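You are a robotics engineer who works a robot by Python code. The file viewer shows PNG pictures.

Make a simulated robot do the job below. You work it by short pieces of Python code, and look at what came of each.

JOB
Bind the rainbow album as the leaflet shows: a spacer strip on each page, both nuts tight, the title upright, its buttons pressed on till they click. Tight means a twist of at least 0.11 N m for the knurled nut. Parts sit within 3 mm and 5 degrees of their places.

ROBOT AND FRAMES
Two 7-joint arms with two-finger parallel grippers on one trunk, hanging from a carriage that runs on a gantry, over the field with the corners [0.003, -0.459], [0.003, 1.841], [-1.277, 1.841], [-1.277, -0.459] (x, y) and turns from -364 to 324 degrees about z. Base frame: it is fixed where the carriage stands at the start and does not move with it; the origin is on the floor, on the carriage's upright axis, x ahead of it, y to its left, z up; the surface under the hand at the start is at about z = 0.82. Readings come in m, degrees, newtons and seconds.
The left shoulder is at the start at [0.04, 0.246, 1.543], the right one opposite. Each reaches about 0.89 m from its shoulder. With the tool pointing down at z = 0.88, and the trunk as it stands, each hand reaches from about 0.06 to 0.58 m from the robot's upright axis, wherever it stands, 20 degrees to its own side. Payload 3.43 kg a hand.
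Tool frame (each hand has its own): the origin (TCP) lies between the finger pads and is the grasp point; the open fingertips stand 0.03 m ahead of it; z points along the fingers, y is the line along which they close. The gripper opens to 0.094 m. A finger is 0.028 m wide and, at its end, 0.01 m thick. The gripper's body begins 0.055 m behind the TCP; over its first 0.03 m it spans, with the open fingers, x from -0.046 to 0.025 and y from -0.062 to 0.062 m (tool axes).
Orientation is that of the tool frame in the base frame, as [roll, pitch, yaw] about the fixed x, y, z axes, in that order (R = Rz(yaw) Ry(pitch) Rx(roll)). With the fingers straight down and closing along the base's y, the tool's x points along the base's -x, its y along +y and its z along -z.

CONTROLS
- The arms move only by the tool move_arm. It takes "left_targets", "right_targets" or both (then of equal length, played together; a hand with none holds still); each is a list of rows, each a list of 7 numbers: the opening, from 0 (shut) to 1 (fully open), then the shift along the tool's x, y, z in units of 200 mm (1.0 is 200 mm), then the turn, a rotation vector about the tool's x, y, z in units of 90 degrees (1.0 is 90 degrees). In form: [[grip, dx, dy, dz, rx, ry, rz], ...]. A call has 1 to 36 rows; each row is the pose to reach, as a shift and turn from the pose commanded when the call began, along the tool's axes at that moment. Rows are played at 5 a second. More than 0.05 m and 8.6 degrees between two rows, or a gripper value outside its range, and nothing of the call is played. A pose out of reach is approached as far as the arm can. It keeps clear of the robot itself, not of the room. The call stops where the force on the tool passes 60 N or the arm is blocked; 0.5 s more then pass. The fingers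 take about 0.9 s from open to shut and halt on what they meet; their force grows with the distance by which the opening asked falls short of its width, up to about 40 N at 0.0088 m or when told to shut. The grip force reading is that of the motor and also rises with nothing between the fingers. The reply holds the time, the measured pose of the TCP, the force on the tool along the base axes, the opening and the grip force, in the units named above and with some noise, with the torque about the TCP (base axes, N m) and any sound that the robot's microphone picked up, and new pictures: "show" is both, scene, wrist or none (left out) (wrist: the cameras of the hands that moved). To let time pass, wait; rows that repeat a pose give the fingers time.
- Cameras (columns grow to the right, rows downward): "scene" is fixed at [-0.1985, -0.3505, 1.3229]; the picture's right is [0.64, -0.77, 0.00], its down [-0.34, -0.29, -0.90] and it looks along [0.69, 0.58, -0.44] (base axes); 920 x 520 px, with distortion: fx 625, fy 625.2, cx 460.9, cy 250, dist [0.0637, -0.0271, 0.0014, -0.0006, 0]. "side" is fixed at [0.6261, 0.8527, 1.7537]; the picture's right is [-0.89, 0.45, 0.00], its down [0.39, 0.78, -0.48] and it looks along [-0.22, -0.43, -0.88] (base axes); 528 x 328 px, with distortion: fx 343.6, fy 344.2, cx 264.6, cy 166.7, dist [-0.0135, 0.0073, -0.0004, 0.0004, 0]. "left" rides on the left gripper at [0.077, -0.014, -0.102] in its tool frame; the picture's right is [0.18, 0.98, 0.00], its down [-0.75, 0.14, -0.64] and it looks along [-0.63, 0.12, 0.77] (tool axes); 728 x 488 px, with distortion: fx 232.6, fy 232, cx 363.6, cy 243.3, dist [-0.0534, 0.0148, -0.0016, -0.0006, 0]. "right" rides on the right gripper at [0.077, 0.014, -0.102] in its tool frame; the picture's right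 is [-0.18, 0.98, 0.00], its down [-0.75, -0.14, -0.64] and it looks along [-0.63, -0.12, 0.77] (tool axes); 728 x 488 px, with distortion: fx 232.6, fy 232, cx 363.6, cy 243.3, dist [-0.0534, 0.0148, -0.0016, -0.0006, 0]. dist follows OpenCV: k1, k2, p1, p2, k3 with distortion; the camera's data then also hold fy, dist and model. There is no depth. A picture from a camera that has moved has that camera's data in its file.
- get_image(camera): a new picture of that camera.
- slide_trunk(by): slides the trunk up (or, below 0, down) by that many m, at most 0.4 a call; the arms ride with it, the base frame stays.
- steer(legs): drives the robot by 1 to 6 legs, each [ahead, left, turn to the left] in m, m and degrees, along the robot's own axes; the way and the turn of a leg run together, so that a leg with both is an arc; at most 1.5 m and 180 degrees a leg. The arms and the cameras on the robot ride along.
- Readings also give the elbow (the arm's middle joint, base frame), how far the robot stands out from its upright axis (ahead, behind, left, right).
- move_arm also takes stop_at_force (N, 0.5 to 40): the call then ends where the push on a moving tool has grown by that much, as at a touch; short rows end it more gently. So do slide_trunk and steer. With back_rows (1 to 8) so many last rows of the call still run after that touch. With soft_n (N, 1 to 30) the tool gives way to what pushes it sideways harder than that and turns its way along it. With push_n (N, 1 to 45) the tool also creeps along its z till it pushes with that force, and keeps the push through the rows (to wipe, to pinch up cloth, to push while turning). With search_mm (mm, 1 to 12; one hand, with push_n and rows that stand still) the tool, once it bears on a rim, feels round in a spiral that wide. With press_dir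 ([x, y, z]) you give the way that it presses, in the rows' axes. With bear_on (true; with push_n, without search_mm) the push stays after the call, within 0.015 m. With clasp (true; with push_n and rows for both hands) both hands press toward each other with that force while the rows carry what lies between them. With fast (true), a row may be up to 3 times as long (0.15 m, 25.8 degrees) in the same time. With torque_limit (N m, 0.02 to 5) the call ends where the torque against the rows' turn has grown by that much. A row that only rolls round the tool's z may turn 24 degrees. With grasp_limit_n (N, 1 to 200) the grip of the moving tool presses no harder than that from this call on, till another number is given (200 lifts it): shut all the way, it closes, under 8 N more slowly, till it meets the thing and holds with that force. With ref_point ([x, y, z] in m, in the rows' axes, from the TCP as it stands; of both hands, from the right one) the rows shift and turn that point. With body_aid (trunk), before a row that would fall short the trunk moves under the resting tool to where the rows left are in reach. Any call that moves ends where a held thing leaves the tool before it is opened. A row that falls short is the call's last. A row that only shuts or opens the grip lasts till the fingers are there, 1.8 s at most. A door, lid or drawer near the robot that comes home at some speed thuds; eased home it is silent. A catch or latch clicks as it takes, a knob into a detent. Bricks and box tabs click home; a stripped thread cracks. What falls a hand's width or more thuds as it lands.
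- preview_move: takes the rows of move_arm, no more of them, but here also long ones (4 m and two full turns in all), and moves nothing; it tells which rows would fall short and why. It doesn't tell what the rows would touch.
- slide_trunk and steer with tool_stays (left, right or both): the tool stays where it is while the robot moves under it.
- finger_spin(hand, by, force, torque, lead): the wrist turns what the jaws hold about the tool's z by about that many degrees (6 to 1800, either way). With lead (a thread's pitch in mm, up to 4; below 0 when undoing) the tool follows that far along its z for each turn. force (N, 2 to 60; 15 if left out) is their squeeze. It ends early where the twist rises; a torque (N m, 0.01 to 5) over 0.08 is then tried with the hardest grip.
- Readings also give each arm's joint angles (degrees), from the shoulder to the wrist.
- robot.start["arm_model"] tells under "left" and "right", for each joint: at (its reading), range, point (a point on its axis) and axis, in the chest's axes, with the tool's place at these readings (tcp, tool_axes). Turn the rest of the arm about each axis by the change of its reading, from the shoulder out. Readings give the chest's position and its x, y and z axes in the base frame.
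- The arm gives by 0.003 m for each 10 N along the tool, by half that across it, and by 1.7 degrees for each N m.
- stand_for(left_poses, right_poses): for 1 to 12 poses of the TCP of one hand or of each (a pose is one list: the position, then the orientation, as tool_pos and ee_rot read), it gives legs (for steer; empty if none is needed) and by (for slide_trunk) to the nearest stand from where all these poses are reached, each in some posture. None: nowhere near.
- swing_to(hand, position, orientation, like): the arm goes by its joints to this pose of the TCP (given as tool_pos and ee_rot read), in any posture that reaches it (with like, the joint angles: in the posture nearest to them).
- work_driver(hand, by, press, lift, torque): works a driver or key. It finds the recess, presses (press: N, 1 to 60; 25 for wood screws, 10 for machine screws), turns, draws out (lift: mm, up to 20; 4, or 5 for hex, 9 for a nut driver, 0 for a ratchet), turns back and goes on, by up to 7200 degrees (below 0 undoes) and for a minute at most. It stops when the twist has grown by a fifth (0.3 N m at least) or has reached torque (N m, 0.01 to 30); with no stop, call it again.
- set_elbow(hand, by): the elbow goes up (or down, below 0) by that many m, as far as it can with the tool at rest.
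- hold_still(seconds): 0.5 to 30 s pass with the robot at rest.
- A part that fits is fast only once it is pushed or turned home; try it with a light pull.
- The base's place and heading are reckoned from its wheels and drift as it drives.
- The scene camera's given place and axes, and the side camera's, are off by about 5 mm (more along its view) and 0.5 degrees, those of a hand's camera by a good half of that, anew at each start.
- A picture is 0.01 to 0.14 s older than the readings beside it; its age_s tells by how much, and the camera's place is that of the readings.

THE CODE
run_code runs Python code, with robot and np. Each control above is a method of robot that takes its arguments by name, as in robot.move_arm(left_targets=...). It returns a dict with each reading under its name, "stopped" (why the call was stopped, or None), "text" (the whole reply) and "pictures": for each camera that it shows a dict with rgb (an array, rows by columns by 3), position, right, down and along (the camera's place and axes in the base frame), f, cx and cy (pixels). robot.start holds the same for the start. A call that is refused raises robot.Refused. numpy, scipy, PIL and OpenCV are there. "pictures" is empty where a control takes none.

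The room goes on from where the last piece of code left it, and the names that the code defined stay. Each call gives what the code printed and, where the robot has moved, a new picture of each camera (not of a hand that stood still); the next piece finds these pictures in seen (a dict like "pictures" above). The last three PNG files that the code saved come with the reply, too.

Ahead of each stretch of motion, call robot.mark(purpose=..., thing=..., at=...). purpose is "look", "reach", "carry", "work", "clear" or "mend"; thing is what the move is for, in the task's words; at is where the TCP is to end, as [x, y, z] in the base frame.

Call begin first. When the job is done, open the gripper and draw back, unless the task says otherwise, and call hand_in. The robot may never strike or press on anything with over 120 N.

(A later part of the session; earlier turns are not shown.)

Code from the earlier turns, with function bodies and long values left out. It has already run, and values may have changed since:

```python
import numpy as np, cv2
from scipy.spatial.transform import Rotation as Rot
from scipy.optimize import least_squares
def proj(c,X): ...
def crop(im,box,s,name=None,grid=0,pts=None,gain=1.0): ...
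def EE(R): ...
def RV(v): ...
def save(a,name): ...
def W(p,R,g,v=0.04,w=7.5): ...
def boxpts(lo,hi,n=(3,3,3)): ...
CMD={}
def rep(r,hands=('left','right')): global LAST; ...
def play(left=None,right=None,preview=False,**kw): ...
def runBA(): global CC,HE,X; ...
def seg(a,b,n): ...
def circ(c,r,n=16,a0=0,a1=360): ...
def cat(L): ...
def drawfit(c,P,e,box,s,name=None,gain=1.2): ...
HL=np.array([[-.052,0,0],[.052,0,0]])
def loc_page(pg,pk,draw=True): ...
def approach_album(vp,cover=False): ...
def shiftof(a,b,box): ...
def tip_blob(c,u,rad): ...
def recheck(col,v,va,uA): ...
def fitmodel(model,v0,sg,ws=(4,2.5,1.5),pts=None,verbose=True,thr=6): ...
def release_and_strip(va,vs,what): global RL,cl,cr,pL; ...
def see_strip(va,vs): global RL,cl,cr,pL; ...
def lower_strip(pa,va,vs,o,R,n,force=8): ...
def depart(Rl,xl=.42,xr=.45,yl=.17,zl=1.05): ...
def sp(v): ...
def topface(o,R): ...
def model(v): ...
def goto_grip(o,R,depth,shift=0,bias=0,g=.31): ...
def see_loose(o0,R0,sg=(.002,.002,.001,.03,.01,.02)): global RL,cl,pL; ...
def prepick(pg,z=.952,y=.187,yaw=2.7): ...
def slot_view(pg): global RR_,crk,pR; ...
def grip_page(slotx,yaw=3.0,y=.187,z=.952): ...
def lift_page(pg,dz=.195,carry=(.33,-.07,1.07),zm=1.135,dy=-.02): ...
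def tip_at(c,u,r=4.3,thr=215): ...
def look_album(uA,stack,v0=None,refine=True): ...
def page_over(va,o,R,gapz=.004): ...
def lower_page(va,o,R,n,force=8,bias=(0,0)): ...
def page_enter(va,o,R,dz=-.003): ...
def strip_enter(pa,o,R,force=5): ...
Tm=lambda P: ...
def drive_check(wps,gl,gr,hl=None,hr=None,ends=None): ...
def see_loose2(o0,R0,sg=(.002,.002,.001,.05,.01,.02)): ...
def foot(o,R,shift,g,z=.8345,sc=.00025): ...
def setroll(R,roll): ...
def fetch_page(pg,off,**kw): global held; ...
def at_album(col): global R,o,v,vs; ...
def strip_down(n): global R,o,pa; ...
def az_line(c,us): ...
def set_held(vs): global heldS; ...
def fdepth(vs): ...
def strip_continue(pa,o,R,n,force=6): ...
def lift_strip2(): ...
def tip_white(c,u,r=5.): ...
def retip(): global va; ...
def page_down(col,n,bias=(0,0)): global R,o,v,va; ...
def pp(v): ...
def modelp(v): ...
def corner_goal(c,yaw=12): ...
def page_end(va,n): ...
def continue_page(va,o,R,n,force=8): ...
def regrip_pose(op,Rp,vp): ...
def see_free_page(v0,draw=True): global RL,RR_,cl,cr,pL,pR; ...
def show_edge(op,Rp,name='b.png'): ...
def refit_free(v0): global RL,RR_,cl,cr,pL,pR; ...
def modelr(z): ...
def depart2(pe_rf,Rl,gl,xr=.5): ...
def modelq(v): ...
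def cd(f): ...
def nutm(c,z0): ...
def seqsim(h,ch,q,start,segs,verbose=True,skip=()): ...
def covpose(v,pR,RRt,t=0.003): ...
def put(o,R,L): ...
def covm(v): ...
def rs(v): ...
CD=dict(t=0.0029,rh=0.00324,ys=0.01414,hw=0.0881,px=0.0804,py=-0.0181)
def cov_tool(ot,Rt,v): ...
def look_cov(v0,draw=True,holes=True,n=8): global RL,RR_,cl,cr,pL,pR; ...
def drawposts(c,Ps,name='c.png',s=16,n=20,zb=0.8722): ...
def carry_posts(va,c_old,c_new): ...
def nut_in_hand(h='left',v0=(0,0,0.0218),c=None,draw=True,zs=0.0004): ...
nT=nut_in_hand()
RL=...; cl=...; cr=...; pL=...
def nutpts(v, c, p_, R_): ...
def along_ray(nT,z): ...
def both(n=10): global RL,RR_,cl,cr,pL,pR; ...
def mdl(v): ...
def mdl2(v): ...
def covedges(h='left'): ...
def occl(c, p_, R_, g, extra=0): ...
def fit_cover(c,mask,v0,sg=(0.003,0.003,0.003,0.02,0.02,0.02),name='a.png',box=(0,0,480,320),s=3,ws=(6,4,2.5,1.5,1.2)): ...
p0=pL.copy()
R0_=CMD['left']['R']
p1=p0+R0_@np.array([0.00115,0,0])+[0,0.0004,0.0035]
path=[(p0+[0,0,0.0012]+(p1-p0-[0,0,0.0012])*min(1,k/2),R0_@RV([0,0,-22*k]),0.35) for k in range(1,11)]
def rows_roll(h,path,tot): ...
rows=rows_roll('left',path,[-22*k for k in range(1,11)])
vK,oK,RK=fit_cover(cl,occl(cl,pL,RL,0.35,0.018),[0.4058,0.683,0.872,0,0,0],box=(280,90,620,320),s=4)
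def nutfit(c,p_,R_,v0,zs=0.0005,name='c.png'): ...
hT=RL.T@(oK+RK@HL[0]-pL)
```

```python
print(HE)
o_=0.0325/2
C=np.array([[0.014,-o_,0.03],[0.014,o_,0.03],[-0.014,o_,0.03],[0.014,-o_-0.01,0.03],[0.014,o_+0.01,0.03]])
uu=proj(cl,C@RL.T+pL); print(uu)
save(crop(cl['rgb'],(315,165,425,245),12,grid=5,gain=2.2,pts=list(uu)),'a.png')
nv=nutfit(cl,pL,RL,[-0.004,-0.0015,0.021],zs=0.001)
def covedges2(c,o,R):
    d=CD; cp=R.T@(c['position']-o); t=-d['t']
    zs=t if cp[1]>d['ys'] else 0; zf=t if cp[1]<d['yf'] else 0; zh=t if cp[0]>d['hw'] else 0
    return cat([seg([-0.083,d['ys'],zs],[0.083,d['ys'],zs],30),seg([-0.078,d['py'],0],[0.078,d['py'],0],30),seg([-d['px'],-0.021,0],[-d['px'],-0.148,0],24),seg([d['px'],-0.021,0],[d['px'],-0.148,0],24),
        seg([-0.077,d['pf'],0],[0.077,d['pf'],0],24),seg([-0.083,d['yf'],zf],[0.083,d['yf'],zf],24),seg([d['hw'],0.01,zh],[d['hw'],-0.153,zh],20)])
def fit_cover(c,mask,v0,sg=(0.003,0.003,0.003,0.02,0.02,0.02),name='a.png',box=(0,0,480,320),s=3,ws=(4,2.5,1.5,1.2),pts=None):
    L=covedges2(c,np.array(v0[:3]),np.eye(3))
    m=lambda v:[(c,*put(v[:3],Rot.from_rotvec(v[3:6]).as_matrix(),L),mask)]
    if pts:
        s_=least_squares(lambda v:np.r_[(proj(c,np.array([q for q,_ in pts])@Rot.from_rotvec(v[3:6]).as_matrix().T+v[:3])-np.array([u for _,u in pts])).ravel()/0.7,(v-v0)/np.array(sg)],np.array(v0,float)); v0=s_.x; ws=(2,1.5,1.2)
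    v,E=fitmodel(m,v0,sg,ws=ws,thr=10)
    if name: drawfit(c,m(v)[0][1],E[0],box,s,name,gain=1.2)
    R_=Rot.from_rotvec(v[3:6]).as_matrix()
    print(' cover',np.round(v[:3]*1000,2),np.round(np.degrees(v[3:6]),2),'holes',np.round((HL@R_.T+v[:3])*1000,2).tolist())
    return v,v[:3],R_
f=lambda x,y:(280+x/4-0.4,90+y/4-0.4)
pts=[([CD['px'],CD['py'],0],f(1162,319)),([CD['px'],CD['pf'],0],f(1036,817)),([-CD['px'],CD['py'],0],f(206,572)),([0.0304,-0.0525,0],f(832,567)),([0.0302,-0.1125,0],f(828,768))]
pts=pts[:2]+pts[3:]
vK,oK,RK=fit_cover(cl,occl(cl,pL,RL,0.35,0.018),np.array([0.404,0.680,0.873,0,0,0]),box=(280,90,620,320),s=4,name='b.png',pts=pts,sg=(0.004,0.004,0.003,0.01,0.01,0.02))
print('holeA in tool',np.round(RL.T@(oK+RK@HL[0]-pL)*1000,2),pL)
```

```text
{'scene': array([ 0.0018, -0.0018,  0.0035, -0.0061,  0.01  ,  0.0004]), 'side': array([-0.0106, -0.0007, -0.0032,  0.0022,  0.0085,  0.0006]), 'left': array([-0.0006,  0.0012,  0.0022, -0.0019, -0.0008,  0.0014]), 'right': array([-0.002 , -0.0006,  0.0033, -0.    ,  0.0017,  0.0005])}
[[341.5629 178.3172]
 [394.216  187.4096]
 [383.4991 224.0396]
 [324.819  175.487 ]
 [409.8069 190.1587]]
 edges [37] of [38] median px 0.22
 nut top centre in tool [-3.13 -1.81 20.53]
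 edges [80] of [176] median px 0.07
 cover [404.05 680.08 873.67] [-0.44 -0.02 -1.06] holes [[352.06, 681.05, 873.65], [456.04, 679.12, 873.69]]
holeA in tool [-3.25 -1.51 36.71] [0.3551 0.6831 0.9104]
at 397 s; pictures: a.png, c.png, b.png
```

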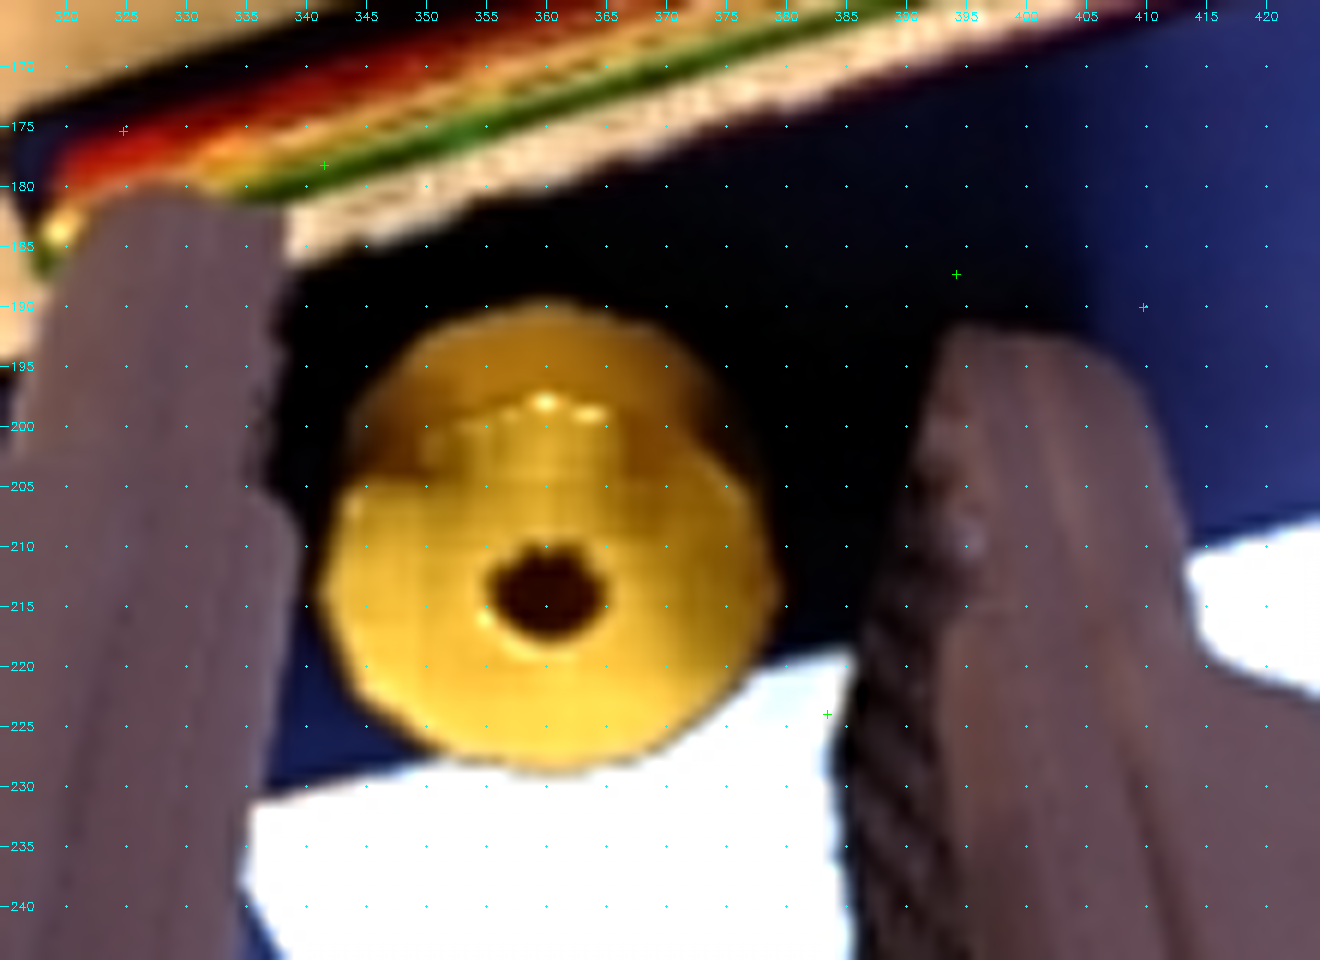

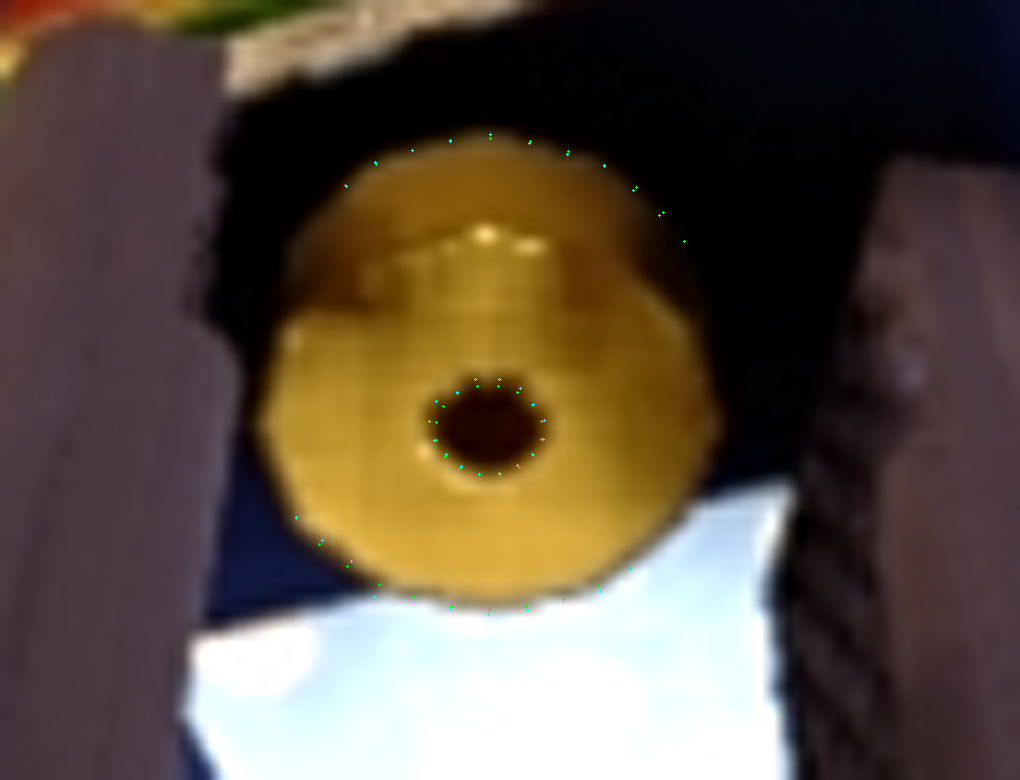

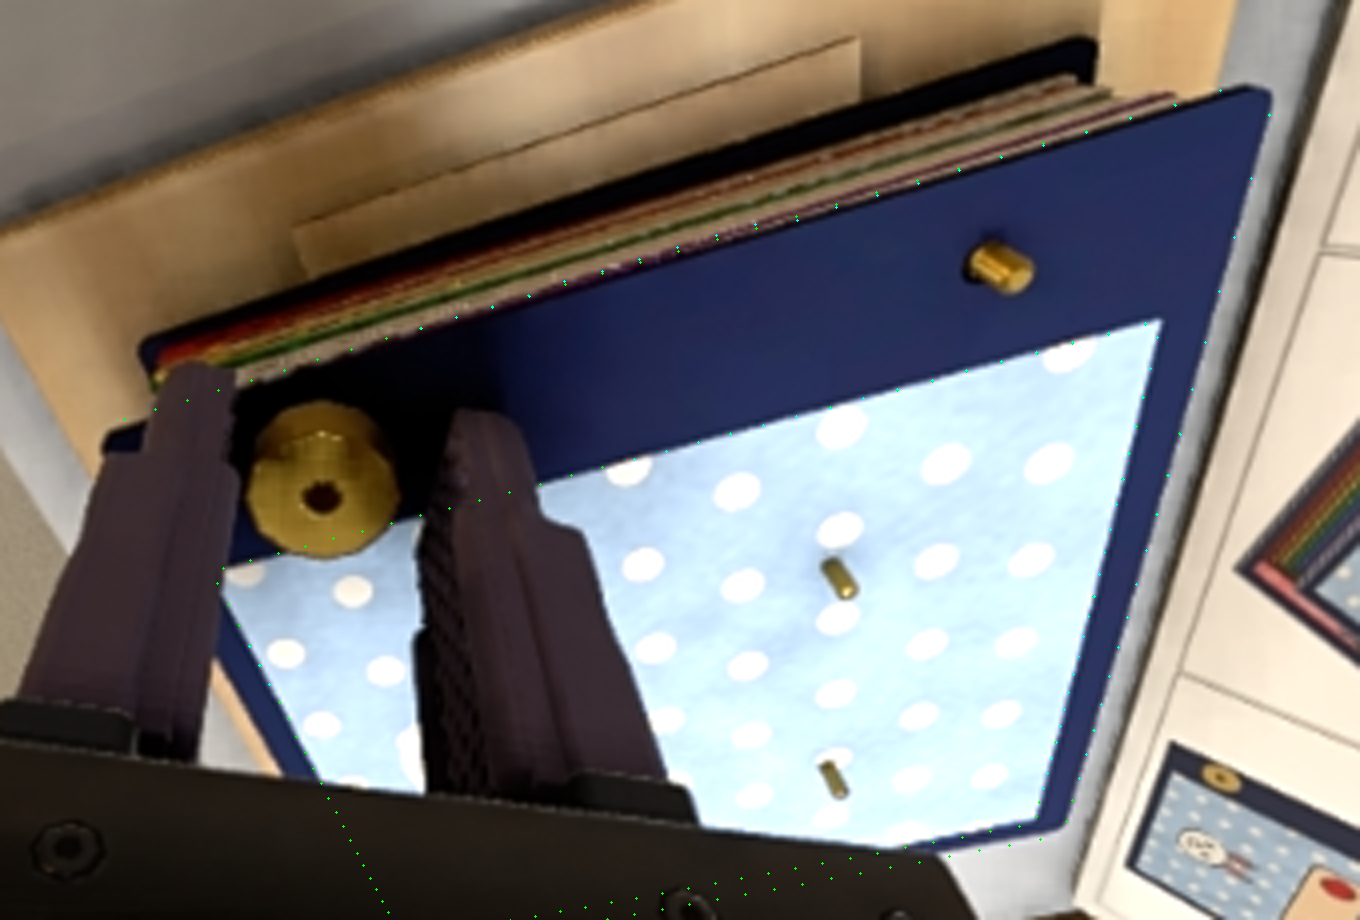

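```python
BIAS_L=np.array([-0.0018,-0.00065,0])
p1=CMD['left']['p']+RL@np.array([-0.0014,-0.001,0])
r=play(left=[(p1,CMD['left']['R'],0.35)])
cr_before=cr
r=robot.finger_spin(hand='left',by=360,force=12,torque=0.16,lead=1.5)
rep(r,('left',)); print(r['text'][:500])
both(10)
print(pL,EE(RL))
nv=nutfit(cl,pL,RL,[-0.0018,-0.00065,0.0205],zs=0.0005)
save(np.hstack([crop(cr_before['rgb'],(315,10,365,80),12,grid=5,gain=2.5),crop(cr['rgb'],(315,10,365,80),12,grid=5,gain=2.5)]),'b.png')
```

```text
t 398.0 stopped=None base [-0.0002, 0.5764, -0.8] chest z 1.4734
 left pos [351.8, 683.2, 911.3] rot [-180.0, 0.0, 60.1] F [-0.9, 0.5, -0.3] M [-0.02, 0.01, -0.02] open 0.0325 grip 0.1 q [48, 27, -90, 91, -69, -36, 28] dev [-1.3, -1.4, 1.1] [0.0, 0.0, 0.1]
  left joints allow a turn about the tool's z of: [230.0, -160.0]
t 415.6 stopped=None base [-0.0002, 0.5764, -0.8] chest z 1.4750
 left pos [353.0, 681.2, 910.7] rot [-180.0, 0.0, -120.2] F [-0.1, -0.7, -0.8] M [-0.03, 0.02, 0.01] open 0.0349 grip 0.1 q [68, 21, -120, 94, -53, -22, -139] dev [-0.1, -3.4, 0.5] [-0.0, 0.0, 179.8]
  left_mean force: [-0.1, 0.27, -0.04]
  right_mean force: [-0.09, -0.02, -0.04]
  fingers rolled: 360.0
  strokes: 3
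time_s: 415.6
left_tool_pos: [0.353, 0.6812, 0.9107]
left_ee_rot: [-180.0, 0.0, -120.2]
left_ft_force: [-0.1, -0.7, -0.8]
left_mean force: [-0.1, 0.27, -0.04]
left_moment: [-0.03, 0.02, 0.01]
left_opening: 0.0349
left_grasp_force: 0.1
left_joint angles: [68.5, 21.4, -119.7, 94.1, -53.4, -22.4, -138.7]
left_elbow: [0.3403, 0.9167, 1.3402]
right_tool_pos: [0.2857, 0.4717, 0.9054]
right_ee_rot: [93.0, 3.1, 139.8]
right_ft_force: [-0.6, -0.2, 0.3]
right_mean force: [-0.09, -0.02, -0.04]
right_moment
[0.3535 0.6837 0.9092] [ 179.9637    0.0996 -120.026 ]
 edges [38] of [38] median px 0.18
 nut top centre in tool [-2.61 -0.61 20.95]
at 416 s; pictures: scene, left, side, c.png, b.png
```

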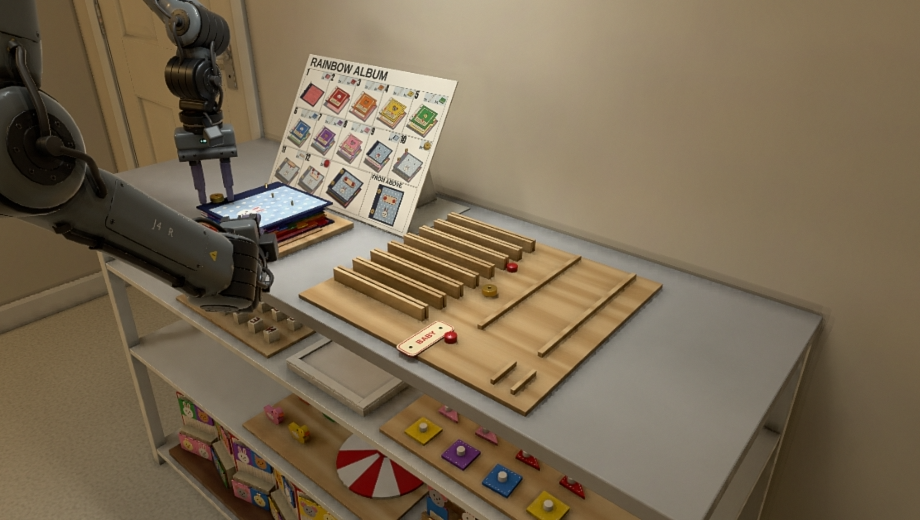

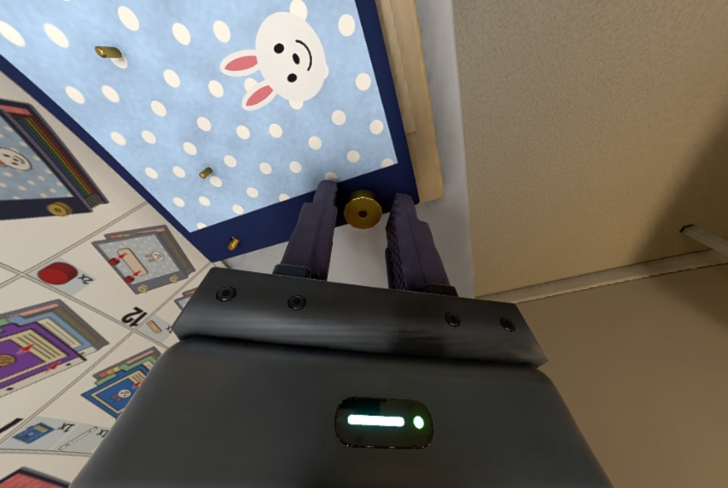

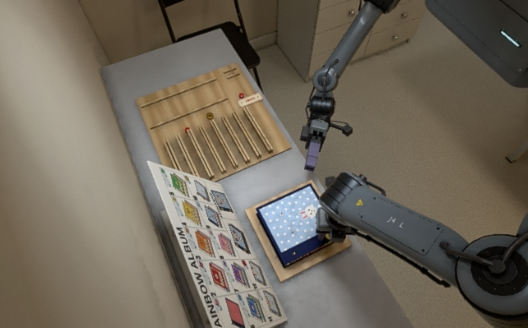

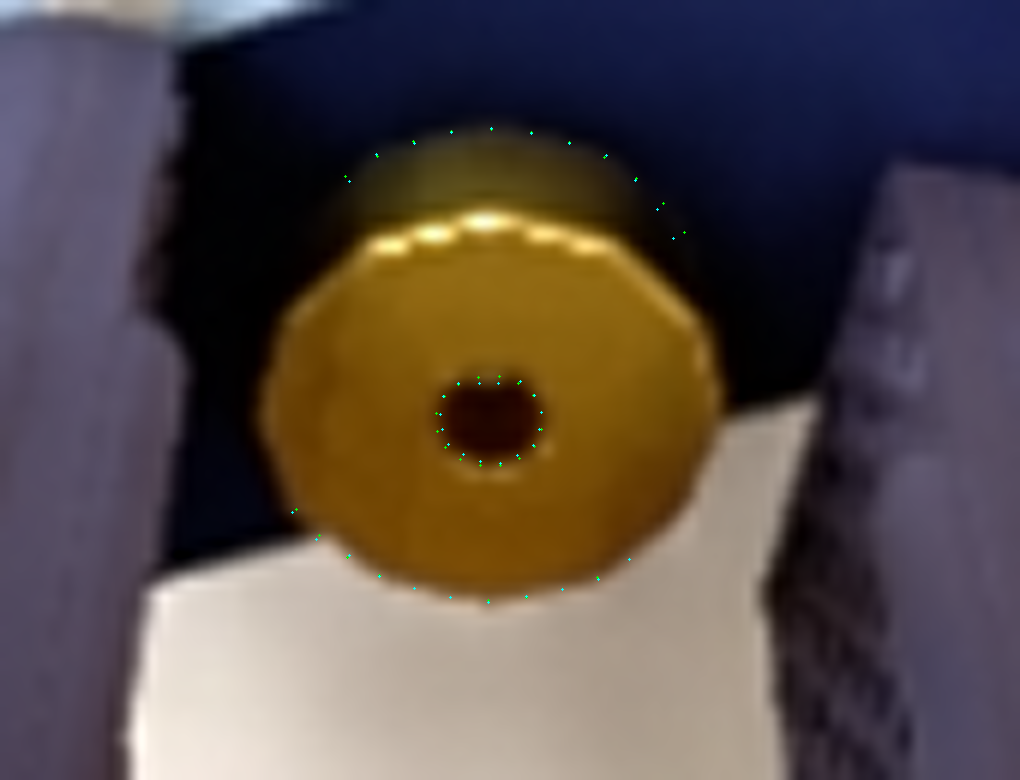

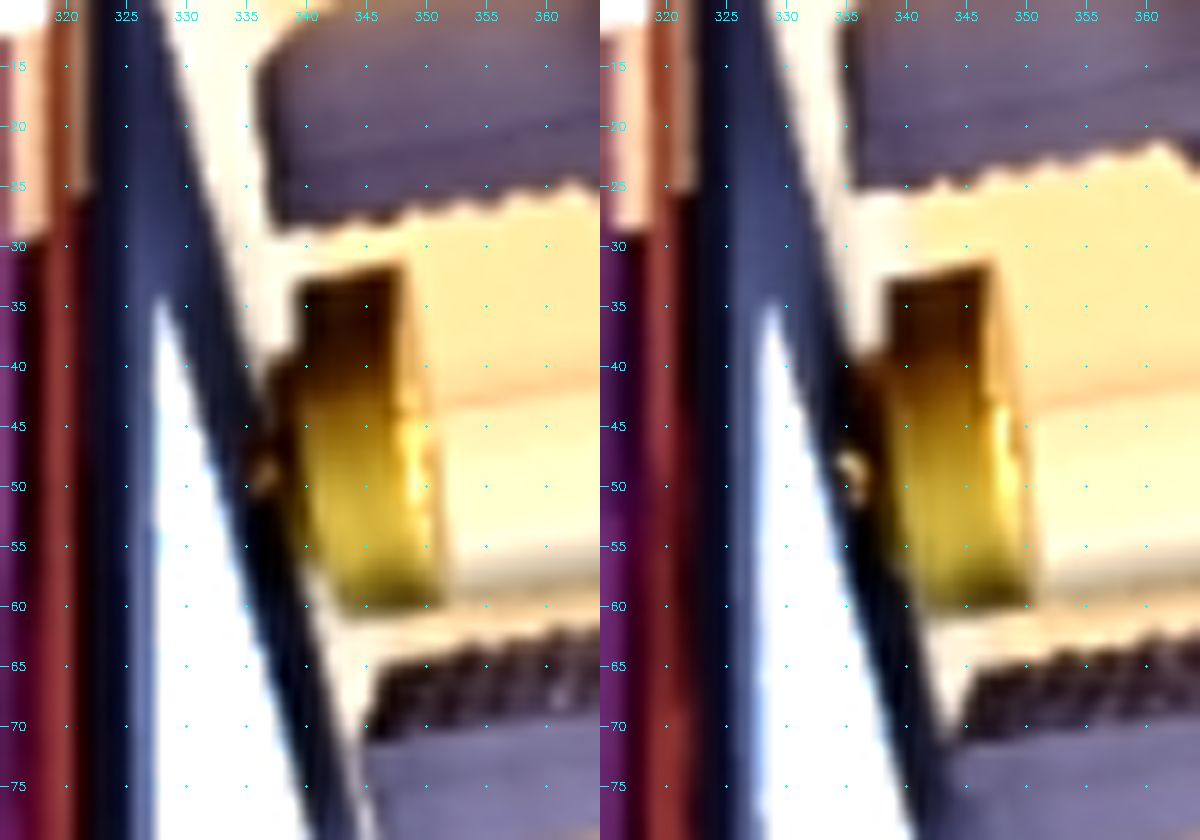

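```python
cr_before=cr
r=robot.finger_spin(hand='left',by=900,force=12,torque=0.16,lead=1.5)
rep(r,('left',)); print(r['text'][:400]); print(r['text'][-500:])
both(10)
print(pL,EE(RL))
nv=nutfit(cl,pL,RL,[-0.0022,-0.00065,0.0205],zs=0.0005)
save(np.hstack([crop(cr_before['rgb'],(315,10,365,80),12,grid=5,gain=2.5),crop(cr['rgb'],(315,10,365,80),12,grid=5,gain=2.5)]),'b.png')
```

```text
t 472.7 stopped=None base [-0.0002, 0.5764, -0.8] chest z 1.4750
 left pos [351.6, 683.9, 907.5] rot [-179.5, 0.0, -120.9] F [1.2, 0.0, -0.2] M [0.0, 0.01, 0.0] open 0.0349 grip 0.1 q [63, 24, -112, 93, -57, -26, -144] dev [-1.5, -0.7, -2.7] [-0.7, 0.4, 179.1]
  left_mean force: [0.02, -0.08, -0.28]
  right_mean force: [0.05, -0.21, -0.22]
  fingers rolled: 900.0
  strokes: 6
time_s: 472.7
left_tool_pos: [0.3516, 0.6839, 0.9075]
left_ee_rot: [-179.5, 0.0, -120.9]
left_ft_force: [1.2, 0.0, -0.2]
left_mean force: [0.02, -0.08, -0.28]
left_moment: [0.0, 0.01, 0.0]
left_opening: 0.0349
left_grasp_force: 0.1
left_joint angles: [63.2, 24.1, -112.3, 93.3, -57.0, -26.4, -143.8]
left_elbow: [0.3276, 0.9323, 1.3182]
right_tool_pos: [0.2856, 0.4717, 0.9053]
right_ee_rot: [93.0, 3
ght_mean force: [0.05, -0.21, -0.22]
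right_moment: [0.02, -0.01, -0.01]
right_opening: 0.0132
right_grasp_force: 0.1
right_joint angles: [-22.6, 21.8, -21.5, 79.2, -28.1, 37.5, 78.8]
right_elbow: [-0.0622, 0.2173, 1.168]
trunk travel left (down, up): [-0.627, 0.154]
robot x, y, heading: [-0.0002, 0.5764, -0.8]
stands out: [0.445, 0.139, 0.436, 0.436]
chest position: [0.0001, 0.5782, 1.475]
chest axes: [[0.9999, -0.013, 0.0], [0.013, 0.9999, 0.0], [0.0, 0.0, 1.0]]
fingers rolled: 900.0
strokes: 6
[0.3517 0.6833 0.9069] [-179.5075    0.0063 -120.7605]
 edges [36] of [38] median px 0.20
 nut top centre in tool [-3.14 -0.6  20.95]
at 473 s; pictures: scene, side, c.png, b.png
```

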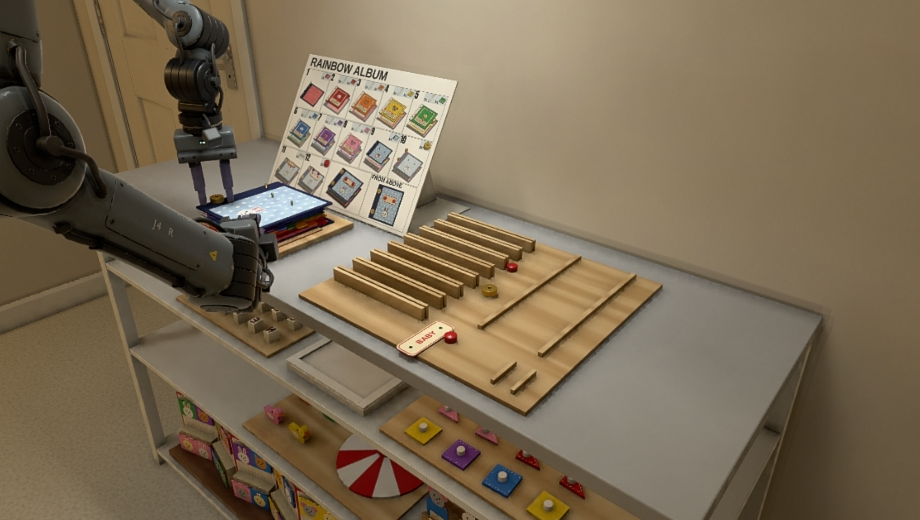

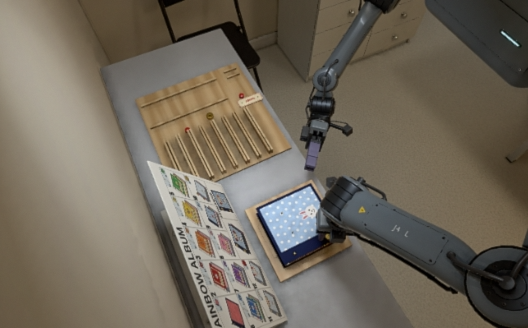

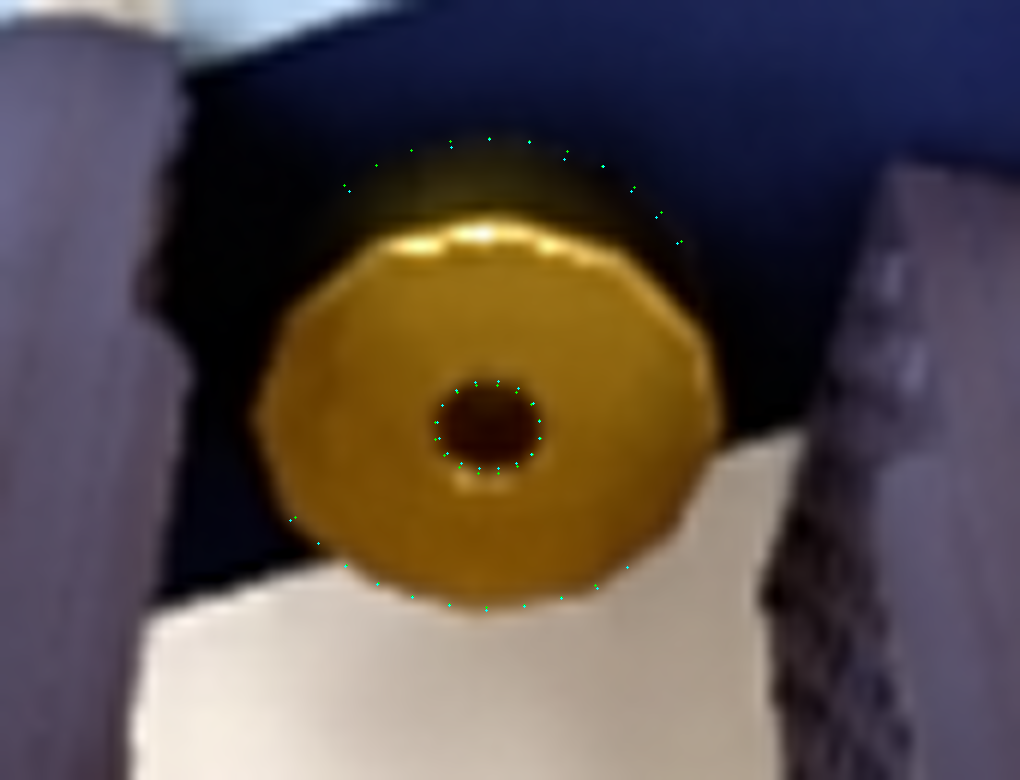

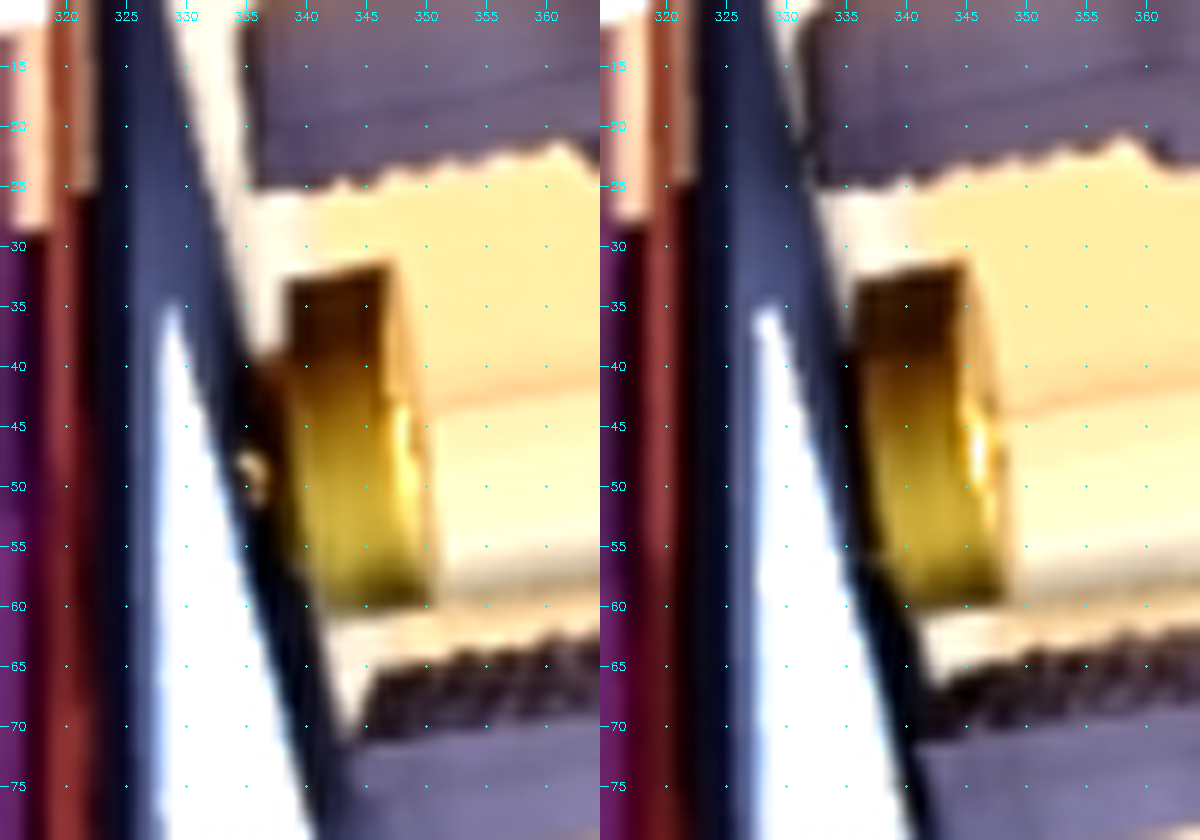

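```python
pts=[([CD['px'],CD['py'],0],(188,233)),([-CD['px'],CD['py'],0],(397,165))]
save(crop(cl['rgb'],(0,0,460,300),3,grid=20),'c.png')
vK,oK,RK=fit_cover(cl,occl(cl,pL,RL,0.37,0.018),np.array([0.405,0.685,0.8745,0,0,0]),box=(0,0,460,300),s=3,name='a.png',sg=(0.004,0.004,0.003,0.01,0.01,0.02),ws=(8,5,3,2,1.2))
hT=RL.T@(oK+RK@HL[0]-pL); print('holeA in tool',np.round(hT*1000,2))
cpos=RL.T@(cl['position']-pL); dd=nv-cpos; z_=cpos[2]+dd[2]*(hT[0]-cpos[0])/dd[0]; print('nut top z by ray',z_,'top above cover',hT[2]-z_)
both(16)
save(crop(cr['rgb'],(322,20,356,70),24,grid=5,gain=5),'b.png')
```

```text
edges [67] of [176] median px 0.04
 cover [405.71 684.22 873.95] [-0.15  0.08 -0.73] holes [[353.71, 684.87, 874.01], [457.7, 683.56, 873.88]]
holeA in tool [-2.38 -0.62 32.88]
nut top z by ray 0.019759615573728392 top above cover 0.013124422772819909
at 473 s; pictures: c.png, a.png, b.png
```

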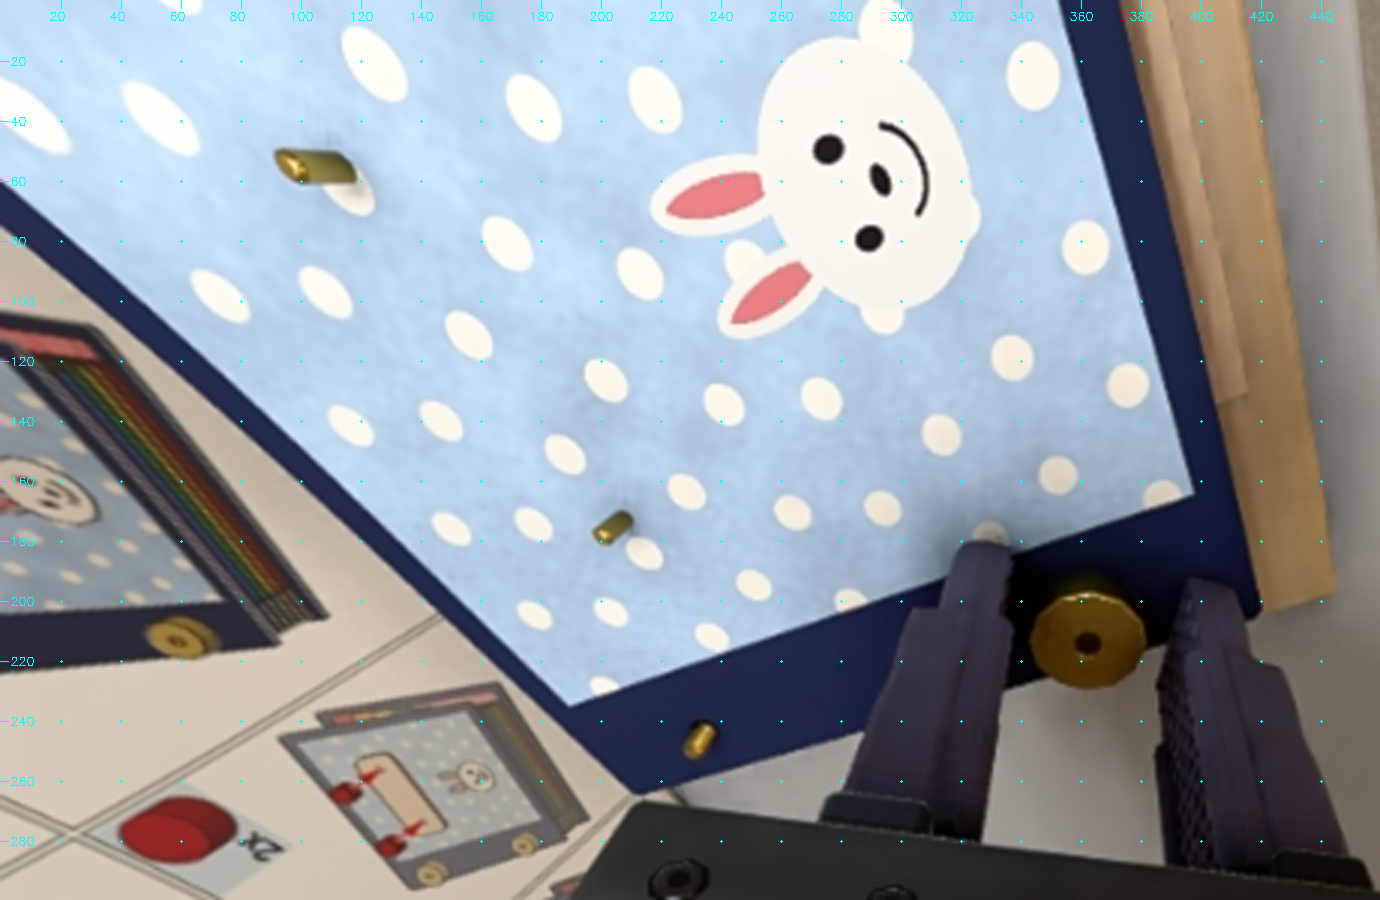

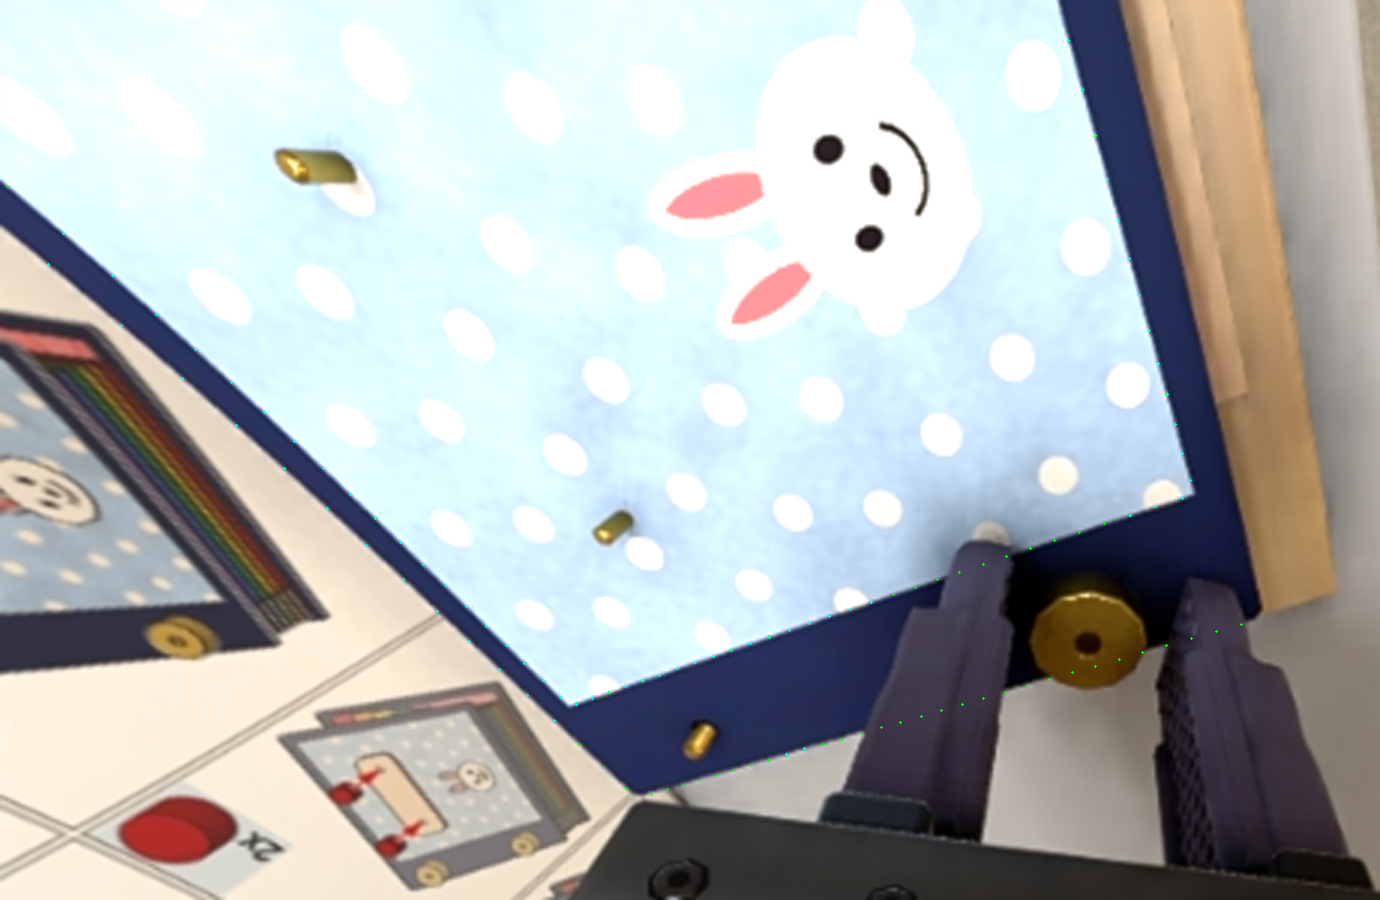

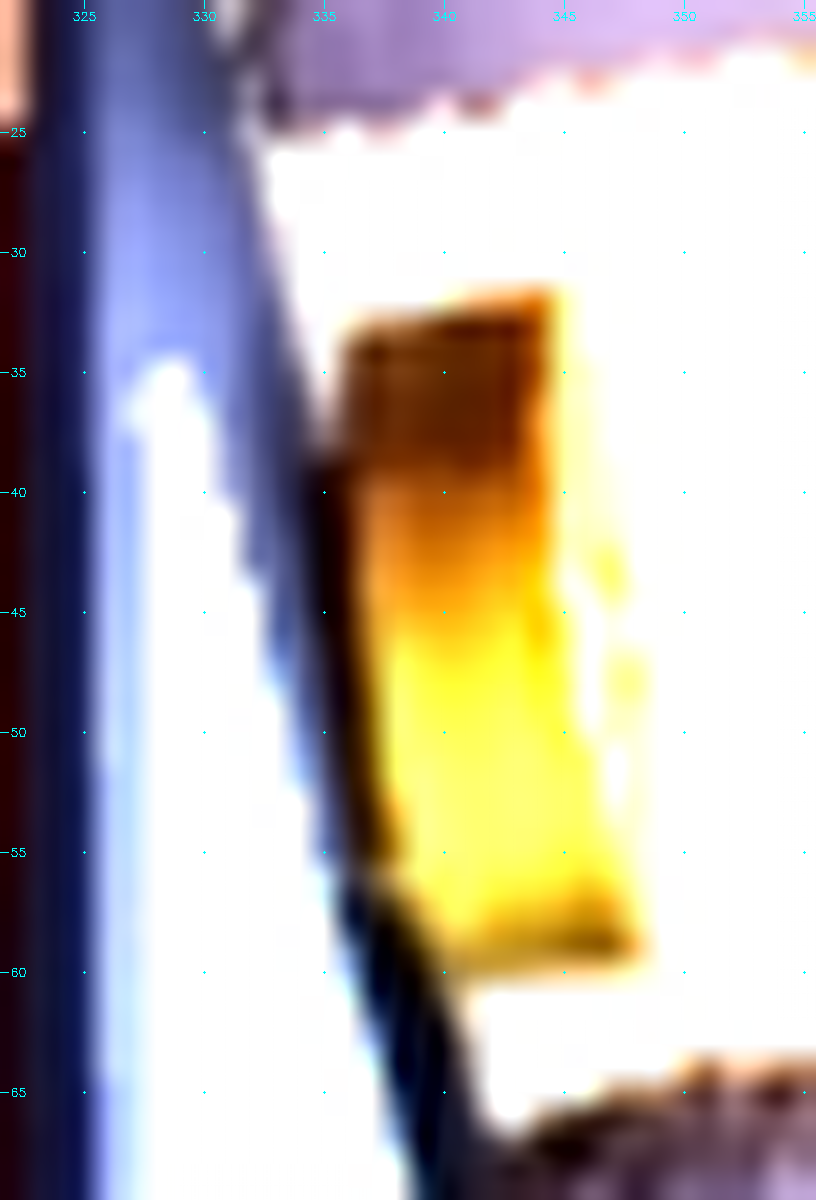

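```python
cr_before=cr
r=robot.finger_spin(hand='left',by=360,force=18,torque=0.16,lead=1.0)
rep(r,('left',)); print(r['text'][:300]); print(r['text'][-300:])
both(10)
print(pL,EE(RL))
nv=nutfit(cl,pL,RL,[-0.0022,-0.00065,0.0197],zs=0.0005)
save(np.hstack([crop(cr_before['rgb'],(315,10,365,80),12,grid=5,gain=2.5),crop(cr['rgb'],(315,10,365,80),12,grid=5,gain=2.5)]),'b.png')
```

```text
t 497.9 stopped=None base [-0.0002, 0.5764, -0.8] chest z 1.4750
 left pos [351.9, 683.7, 906.8] rot [-179.1, 0.1, -120.4] F [-0.7, -0.5, -0.1] M [-0.04, 0.01, -0.02] open 0.0347 grip 0.1 q [62, 25, -111, 93, -57, -28, -144] dev [-1.2, -0.9, -3.4] [-1.3, 0.6, 179.6]
  left_mean force: [0.09, -0.09, -0.08]
  right_mean force: [-0.11, 0.06, -0.04]
  fingers rolled: 360.0
  strokes: 3
time_s: 497.9
left_tool_pos: [0.3519, 0.6837, 0.9068]
left_ee_rot: [-179.1, 0.1, -120.4]
left_ft_force: [-0.7, -0.5, -0.1]
left_mean force: [0.09, -0.09, -0.08]
left_moment: [-0.04, 0.01, -0.02]
left_opening: 0.0347
left_grasp_force: 0.1
left_joint angles: [62.1, 24.7, -110.9, 93.3, -57.2, -27.5, -1
0622, 0.2173, 1.168]
trunk travel left (down, up): [-0.627, 0.154]
robot x, y, heading: [-0.0002, 0.5764, -0.8]
stands out: [0.445, 0.139, 0.438, 0.436]
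chest position: [0.0001, 0.5782, 1.475]
chest axes: [[0.9999, -0.013, 0.0], [0.013, 0.9999, 0.0], [0.0, 0.0, 1.0]]
fingers rolled: 360.0
strokes: 3
[0.3532 0.6822 0.9071] [-179.1308    0.0501 -120.4037]
 edges [37] of [38] median px 0.22
 nut top centre in tool [-2.41 -0.68 20.62]
at 498 s; pictures: scene, side, c.png, b.png
```

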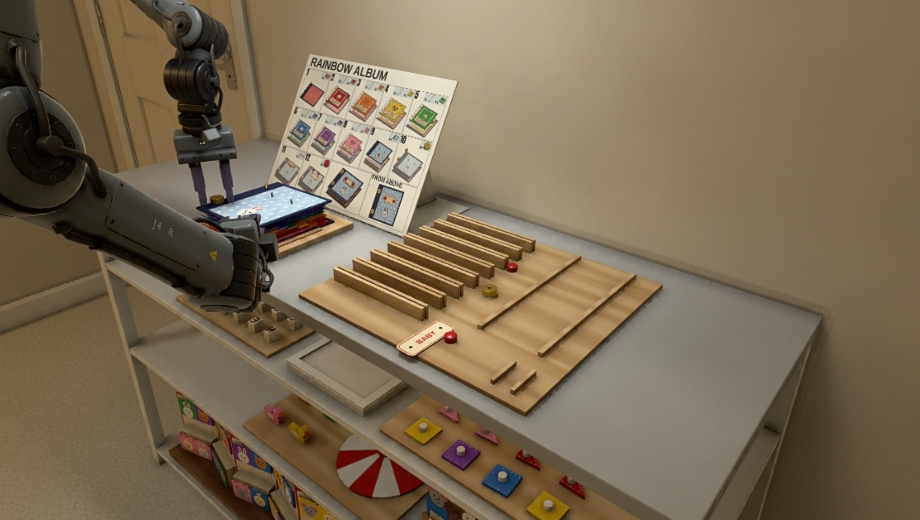

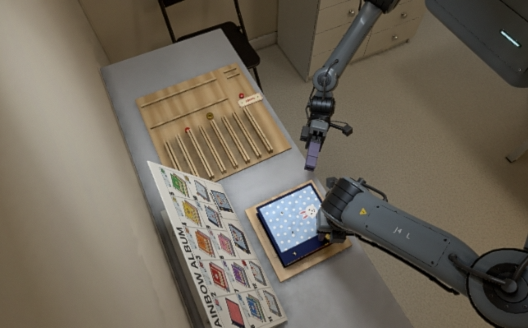

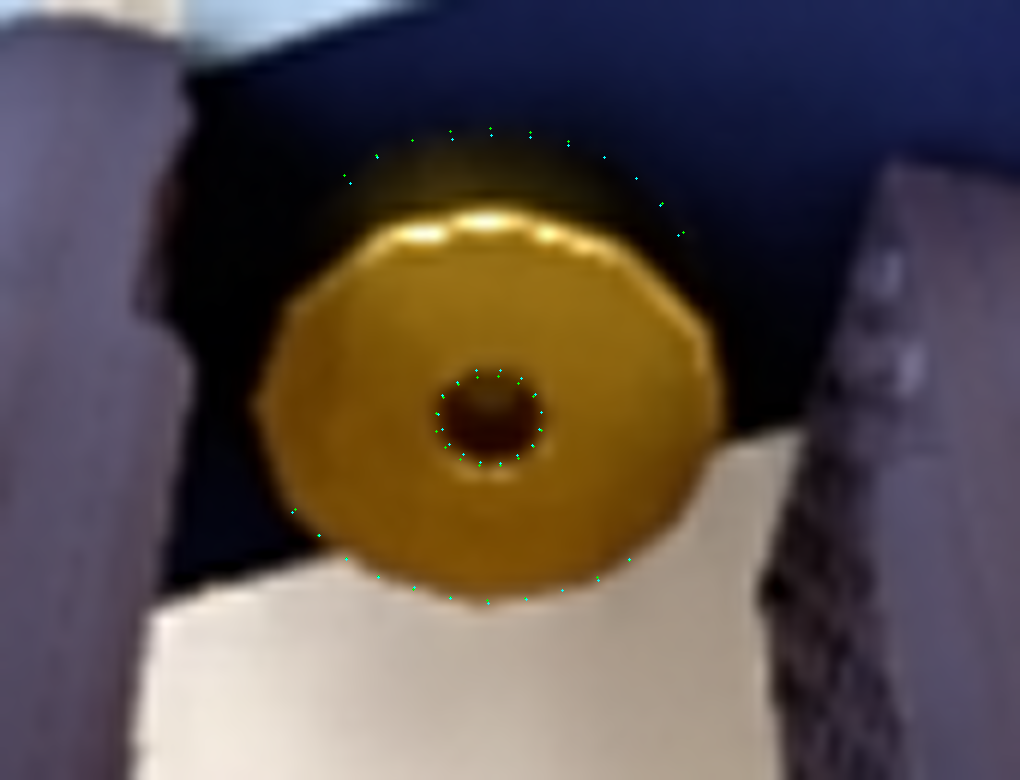

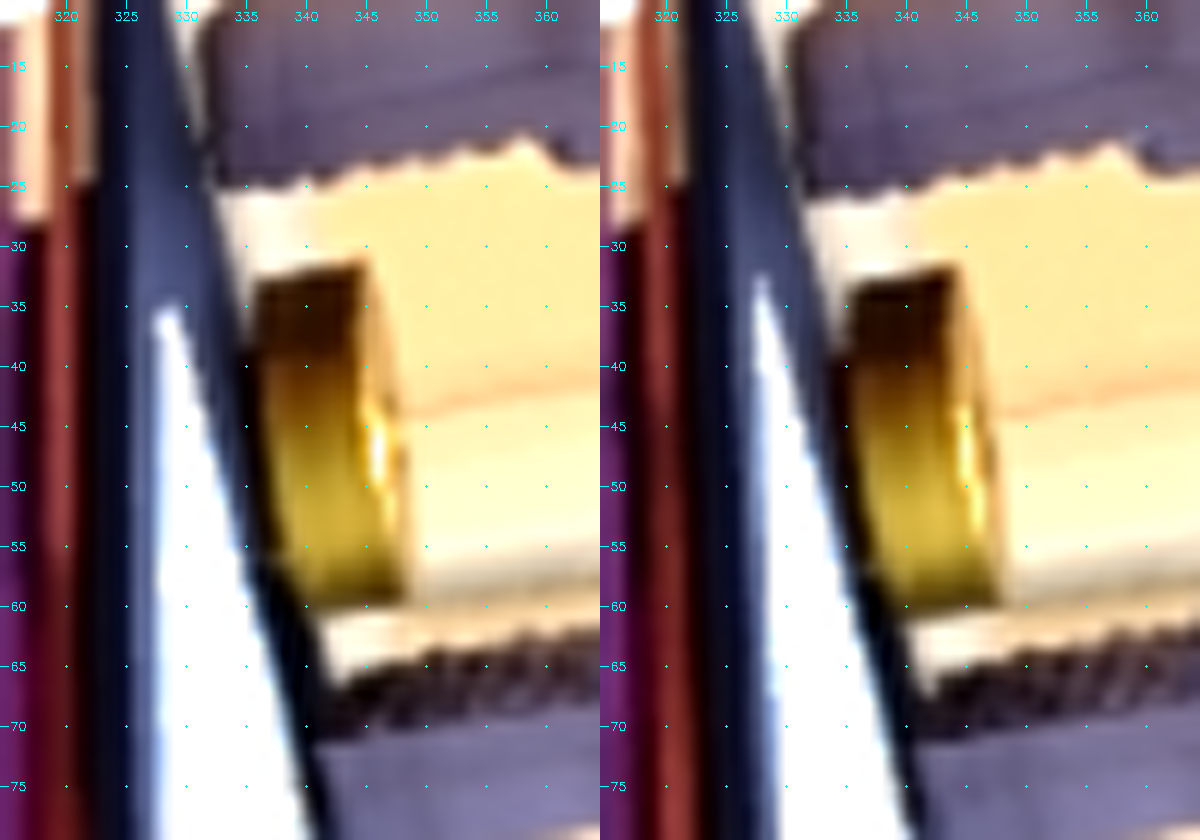

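```python
save(np.hstack([crop(cr_before['rgb'],(272,0,372,215),6,grid=10,gain=1.8),crop(cr['rgb'],(272,0,372,215),6,grid=10,gain=1.8)]),'b.png')
vK,oK,RK=fit_cover(cl,occl(cl,pL,RL,0.37,0.018),np.array([0.406,0.684,0.8735,0,0,0]),box=(0,0,460,300),s=3,name='a.png',sg=(0.004,0.004,0.003,0.02,0.02,0.02),ws=(8,5,3,2,1.2))
hT=RL.T@(oK+RK@HL[0]-pL); print('holeA in tool',np.round(hT*1000,2))
cpos=RL.T@(cl['position']-pL); dd=nv-cpos; z_=cpos[2]+dd[2]*(hT[0]-cpos[0])/dd[0]; print('nut top z by ray',z_,'top above cover',hT[2]-z_)
```

```text
edges [67] of [176] median px 0.06
 cover [406.62 683.05 874.34] [-2.03  0.1  -0.6 ] holes [[354.62, 683.6, 874.42], [458.62, 682.5, 874.26]]
holeA in tool [-1.92 -0.04 32.65]
nut top z by ray 0.019847729623012844 top above cover 0.012800172381783846
at 498 s; pictures: b.png, a.png
```

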